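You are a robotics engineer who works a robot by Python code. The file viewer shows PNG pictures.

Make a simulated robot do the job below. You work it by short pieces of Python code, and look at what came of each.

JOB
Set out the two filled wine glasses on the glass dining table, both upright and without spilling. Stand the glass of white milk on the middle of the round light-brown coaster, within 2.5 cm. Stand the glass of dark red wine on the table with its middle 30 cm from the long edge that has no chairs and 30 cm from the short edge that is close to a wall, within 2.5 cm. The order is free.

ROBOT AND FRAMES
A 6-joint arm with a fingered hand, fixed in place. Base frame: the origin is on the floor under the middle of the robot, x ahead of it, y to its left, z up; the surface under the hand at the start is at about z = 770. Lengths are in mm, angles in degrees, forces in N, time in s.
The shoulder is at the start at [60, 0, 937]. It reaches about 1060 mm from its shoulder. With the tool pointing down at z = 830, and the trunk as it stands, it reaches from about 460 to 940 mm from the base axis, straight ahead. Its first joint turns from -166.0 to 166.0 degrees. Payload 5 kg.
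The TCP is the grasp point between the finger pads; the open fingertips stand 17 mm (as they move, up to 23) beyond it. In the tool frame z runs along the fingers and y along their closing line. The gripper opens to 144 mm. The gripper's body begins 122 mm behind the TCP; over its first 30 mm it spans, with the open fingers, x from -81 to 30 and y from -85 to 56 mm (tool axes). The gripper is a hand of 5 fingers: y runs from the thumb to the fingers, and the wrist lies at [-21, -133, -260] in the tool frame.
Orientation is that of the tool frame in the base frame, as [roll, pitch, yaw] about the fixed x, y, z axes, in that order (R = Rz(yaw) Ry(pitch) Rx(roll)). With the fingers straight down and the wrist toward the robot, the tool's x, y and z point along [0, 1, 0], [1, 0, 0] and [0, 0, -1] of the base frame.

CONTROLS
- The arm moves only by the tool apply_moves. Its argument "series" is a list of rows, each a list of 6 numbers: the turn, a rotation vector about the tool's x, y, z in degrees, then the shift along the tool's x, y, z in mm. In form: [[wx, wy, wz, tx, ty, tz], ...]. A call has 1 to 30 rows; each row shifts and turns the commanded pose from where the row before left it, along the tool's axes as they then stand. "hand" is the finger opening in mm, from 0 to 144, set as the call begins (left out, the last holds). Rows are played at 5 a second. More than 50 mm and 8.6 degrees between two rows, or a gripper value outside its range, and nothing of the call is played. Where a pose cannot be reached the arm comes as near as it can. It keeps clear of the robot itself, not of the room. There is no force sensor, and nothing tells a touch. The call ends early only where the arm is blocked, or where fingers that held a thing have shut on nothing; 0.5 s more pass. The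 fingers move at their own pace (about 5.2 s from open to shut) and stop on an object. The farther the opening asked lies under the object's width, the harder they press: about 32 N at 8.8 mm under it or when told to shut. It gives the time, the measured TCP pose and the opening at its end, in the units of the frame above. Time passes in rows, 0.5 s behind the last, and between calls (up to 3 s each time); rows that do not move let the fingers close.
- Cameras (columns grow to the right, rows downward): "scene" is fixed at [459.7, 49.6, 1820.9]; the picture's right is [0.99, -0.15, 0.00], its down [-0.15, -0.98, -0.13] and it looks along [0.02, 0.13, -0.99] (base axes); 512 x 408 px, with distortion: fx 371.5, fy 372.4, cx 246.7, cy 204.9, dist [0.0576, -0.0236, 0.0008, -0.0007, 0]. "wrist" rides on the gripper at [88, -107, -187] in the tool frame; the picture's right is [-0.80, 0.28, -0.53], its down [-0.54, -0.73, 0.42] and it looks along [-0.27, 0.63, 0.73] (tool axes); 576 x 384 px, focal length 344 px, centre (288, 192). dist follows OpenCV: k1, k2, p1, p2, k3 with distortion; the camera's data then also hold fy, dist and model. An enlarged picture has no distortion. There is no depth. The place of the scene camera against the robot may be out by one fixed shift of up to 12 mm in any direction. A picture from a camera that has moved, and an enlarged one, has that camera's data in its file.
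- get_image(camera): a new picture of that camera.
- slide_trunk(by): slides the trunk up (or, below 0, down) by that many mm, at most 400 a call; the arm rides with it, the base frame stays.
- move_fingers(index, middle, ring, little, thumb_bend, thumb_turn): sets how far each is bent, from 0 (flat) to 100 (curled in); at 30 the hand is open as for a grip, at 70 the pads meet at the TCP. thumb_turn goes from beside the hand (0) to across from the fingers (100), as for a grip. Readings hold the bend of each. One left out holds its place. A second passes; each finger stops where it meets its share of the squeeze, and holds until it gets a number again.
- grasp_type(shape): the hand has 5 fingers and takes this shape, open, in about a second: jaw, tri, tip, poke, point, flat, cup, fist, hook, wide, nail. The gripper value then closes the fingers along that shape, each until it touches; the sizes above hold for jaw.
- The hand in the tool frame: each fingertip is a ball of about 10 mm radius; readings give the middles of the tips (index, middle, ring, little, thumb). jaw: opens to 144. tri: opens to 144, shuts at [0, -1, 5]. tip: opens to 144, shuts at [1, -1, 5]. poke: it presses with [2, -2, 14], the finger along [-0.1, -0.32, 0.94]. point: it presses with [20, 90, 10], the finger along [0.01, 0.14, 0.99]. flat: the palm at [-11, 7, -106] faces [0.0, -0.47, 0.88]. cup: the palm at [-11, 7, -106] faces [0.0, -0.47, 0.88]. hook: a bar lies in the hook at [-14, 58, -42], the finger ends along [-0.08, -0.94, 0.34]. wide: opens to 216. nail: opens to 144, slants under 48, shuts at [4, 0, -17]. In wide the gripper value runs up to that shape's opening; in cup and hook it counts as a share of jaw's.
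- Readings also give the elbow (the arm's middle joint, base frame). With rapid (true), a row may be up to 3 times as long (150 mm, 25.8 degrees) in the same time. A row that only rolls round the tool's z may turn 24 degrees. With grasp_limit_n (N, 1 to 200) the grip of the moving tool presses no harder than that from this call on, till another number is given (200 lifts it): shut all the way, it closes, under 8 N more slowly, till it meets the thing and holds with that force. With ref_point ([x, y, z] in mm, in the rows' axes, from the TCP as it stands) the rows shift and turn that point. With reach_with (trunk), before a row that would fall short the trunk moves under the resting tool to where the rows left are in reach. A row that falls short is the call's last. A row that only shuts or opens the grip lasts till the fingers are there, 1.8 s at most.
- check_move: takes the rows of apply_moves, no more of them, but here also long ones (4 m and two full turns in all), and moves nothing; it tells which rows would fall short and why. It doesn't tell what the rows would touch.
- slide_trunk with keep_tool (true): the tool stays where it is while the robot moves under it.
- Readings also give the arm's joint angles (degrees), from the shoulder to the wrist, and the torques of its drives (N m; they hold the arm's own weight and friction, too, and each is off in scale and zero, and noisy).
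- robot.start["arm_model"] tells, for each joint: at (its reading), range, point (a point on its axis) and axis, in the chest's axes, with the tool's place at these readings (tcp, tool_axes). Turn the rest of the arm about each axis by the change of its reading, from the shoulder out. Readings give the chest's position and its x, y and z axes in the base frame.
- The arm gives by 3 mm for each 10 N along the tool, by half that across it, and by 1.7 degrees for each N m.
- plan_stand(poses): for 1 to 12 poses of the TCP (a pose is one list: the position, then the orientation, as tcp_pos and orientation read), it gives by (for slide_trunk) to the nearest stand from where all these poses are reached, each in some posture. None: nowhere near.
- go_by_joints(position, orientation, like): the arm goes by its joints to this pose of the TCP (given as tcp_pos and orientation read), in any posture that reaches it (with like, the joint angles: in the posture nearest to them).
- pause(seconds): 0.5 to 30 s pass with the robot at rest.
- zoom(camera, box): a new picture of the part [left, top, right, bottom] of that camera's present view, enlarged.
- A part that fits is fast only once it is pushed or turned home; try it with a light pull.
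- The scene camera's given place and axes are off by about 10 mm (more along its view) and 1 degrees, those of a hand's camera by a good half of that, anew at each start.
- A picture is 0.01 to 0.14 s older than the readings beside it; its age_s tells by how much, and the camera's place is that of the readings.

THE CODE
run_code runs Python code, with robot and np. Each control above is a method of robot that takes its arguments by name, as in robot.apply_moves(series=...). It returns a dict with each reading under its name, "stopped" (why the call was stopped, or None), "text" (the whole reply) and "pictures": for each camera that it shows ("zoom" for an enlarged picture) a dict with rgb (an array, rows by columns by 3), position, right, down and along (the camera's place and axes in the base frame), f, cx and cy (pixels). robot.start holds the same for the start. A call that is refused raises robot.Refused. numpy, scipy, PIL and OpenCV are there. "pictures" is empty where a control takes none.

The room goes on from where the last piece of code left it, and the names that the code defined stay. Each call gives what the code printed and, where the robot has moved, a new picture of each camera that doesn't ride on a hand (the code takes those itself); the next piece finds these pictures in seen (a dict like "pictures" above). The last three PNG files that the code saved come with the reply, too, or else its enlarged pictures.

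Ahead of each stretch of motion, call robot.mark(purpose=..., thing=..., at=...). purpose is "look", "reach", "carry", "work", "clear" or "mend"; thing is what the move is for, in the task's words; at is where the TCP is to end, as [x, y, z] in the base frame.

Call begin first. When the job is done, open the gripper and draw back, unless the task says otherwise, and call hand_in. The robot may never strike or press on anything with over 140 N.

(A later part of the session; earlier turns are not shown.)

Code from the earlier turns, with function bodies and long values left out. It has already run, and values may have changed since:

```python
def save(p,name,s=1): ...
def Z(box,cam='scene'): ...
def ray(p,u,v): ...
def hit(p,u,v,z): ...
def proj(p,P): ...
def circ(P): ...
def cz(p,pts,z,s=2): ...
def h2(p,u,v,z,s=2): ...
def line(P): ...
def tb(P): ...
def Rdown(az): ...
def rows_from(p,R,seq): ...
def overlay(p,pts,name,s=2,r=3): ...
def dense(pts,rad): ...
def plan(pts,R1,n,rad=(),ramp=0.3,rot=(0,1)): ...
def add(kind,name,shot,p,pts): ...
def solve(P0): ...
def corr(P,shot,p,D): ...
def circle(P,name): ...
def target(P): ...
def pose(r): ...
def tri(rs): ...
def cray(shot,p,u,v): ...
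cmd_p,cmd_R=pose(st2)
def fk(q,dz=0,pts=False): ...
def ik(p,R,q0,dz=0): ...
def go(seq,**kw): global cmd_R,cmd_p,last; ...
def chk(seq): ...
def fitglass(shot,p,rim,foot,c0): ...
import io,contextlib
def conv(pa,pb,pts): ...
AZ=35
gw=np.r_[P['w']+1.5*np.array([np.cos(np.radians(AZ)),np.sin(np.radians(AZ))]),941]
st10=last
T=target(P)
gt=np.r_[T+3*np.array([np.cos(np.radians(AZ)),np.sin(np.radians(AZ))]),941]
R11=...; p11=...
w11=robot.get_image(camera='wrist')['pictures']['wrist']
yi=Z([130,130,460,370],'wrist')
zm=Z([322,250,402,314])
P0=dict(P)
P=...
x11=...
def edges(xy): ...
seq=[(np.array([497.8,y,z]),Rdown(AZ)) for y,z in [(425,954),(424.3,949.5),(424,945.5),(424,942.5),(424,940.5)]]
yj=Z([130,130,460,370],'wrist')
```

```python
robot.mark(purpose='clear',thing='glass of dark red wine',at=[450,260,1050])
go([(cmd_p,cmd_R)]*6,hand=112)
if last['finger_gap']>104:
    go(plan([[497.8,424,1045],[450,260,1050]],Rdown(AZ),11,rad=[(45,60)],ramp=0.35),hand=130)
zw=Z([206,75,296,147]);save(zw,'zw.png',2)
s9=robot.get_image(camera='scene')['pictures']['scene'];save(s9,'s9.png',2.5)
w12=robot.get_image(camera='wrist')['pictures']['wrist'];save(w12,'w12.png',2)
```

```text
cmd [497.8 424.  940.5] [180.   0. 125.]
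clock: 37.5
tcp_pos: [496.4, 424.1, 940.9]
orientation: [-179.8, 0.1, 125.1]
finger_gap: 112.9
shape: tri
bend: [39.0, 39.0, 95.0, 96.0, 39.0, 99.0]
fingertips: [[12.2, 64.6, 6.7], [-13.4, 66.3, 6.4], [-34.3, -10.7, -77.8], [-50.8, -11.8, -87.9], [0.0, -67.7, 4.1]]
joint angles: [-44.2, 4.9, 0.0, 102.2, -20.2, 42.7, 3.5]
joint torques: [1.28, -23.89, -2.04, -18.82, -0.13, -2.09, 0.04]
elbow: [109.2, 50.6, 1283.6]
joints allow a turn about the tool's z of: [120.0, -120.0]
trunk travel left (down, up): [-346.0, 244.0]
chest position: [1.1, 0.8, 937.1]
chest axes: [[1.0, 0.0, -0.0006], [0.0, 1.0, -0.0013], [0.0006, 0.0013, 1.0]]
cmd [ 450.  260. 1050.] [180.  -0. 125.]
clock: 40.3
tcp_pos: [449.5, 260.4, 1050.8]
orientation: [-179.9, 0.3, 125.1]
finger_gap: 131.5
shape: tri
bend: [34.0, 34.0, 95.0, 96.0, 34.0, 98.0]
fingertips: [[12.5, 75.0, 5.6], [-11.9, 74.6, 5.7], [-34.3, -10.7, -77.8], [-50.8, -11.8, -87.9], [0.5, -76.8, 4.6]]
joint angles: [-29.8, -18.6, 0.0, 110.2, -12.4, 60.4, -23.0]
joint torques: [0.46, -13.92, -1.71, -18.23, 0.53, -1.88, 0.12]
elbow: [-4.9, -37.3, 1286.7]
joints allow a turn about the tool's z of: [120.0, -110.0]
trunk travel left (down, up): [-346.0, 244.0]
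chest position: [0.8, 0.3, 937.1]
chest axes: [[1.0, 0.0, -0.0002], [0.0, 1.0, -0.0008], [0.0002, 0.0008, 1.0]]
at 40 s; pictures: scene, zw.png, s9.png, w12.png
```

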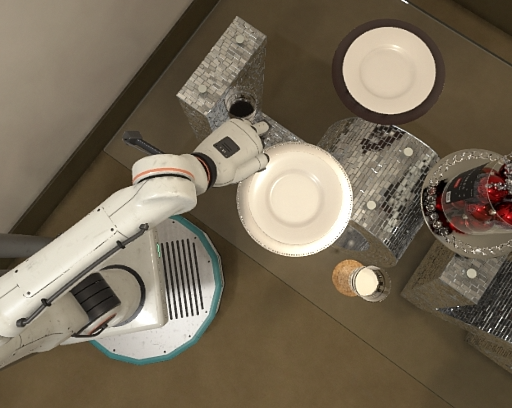

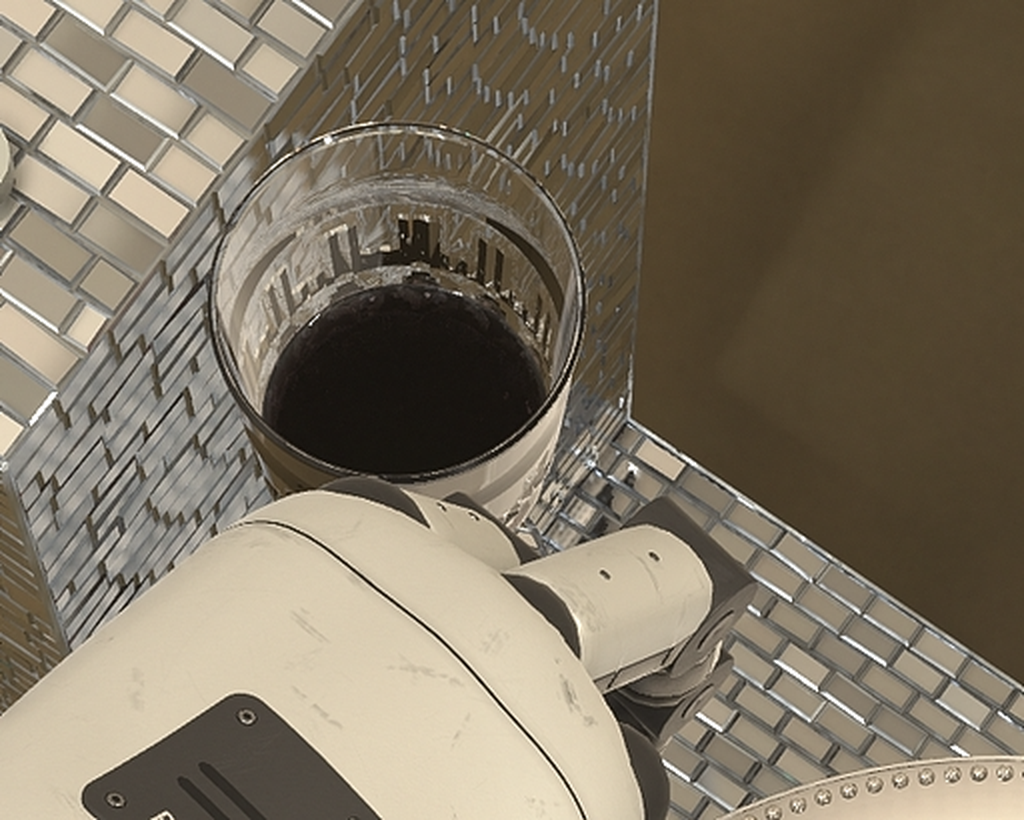

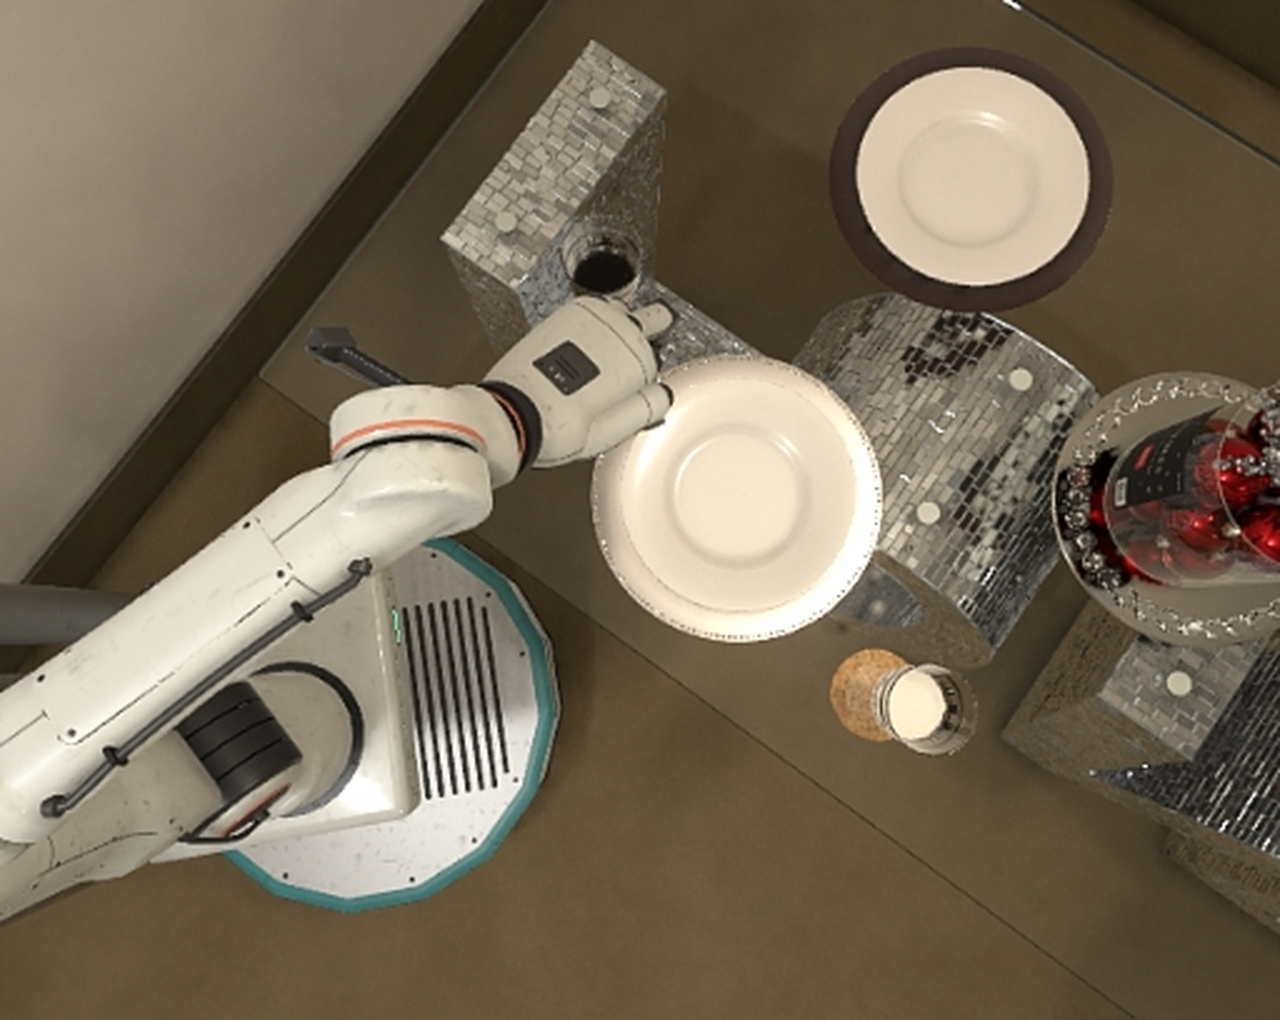

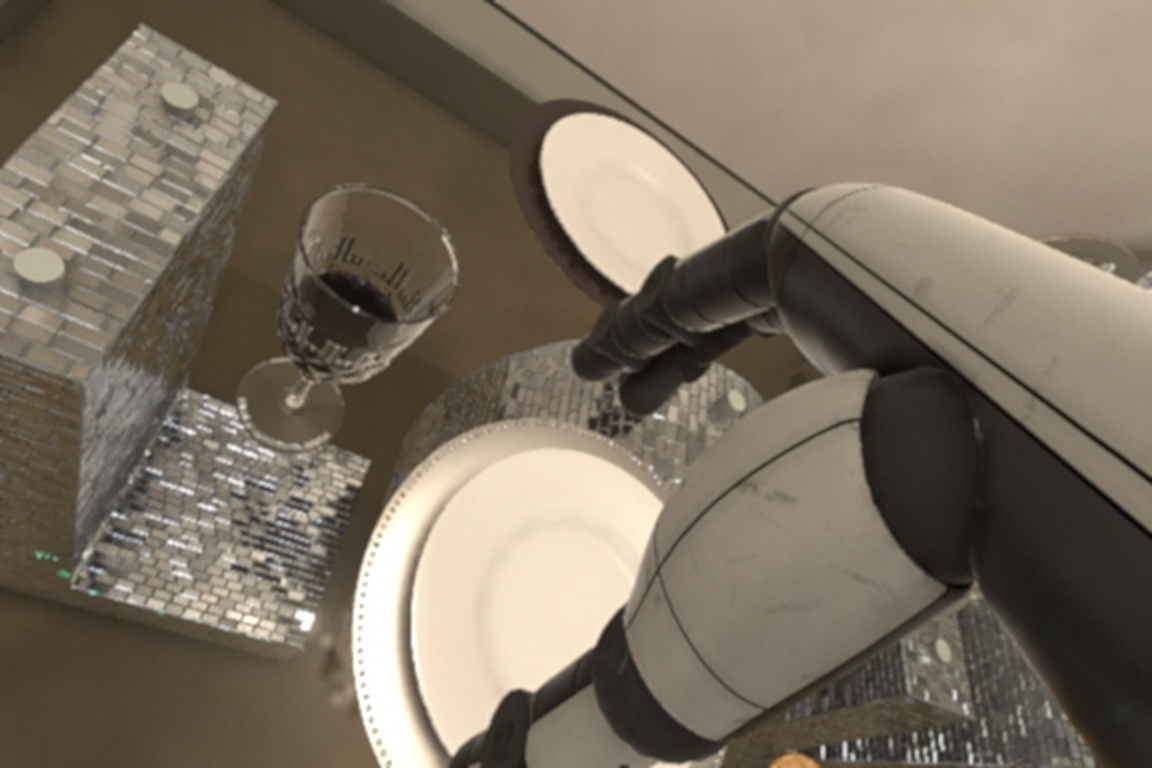

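```python
def cc(shot,p,pts,z):
    o,D=corr(P,shot,p,np.array([ray(p,u/2,v/2)[1] for u,v in pts]));return circ(o+D*((z-o[2])/D[:,2])[:,None])
zt=P['zt'][0];h=P['h'][0]
c=cc('S',zw,[(208,305),(400,120),(586,300),(400,483),(265,172),(530,170),(262,430),(535,428)],zt+h);print('wine rim (scene)',c,edges(c[0]))
c=cc('w12',w12,[(237,395),(280,357),(345,410),(298,451),(255,435),(332,440)],zt+1);print('wine foot (wrist)',c,edges(c[0]))
zm2=Z([322,250,402,314]);print('milk picture change',np.abs(zm2['rgb'].astype(float)-zm['rgb']).mean())
c=cc('S',zm2,[(416,425),(640,193),(882,440),(655,668),(490,258),(815,268),(480,592),(815,602)],zt+5+h);print('milk',c,np.linalg.norm(c[0]-P['co']))
zn=Z([150,90,410,310]);save(zn,'zn.png',2)
```

```text
wine rim (scene) (array([494.1, 424. ]), np.float64(41.3147603363565), np.float64(0.1700889440324567)) {'short': np.float64(299.44421488475774), 'long': np.float64(299.24483412930766)}
wine foot (wrist) (array([495.2, 425.2]), np.float64(36.481986436546805), np.float64(0.4643740510899322)) {'short': np.float64(299.35824568054375), 'long': np.float64(300.90645317930944)}
milk picture change 1.0467003302845528
milk (array([721.1, -57.9]), np.float64(41.43613100761167), np.float64(0.4650225045841212)) 0.7072857794384396
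at 40 s; pictures: zn.png
```

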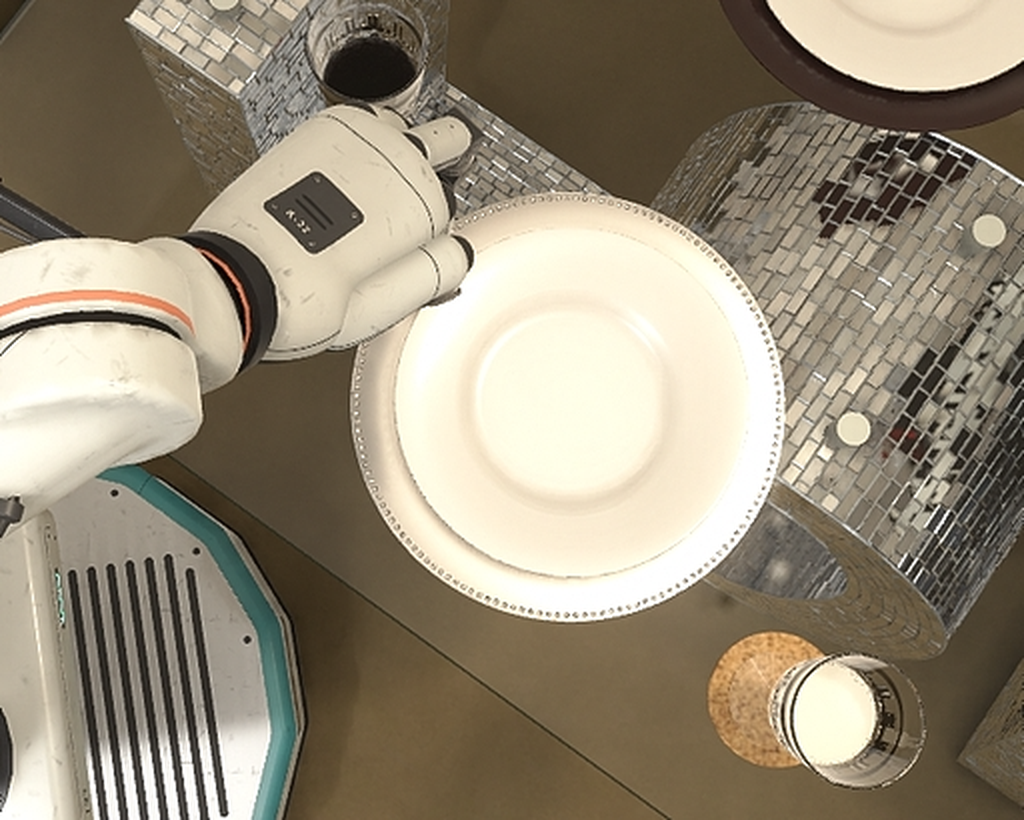

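Request:
hand_in()

```text
Handed in.
```

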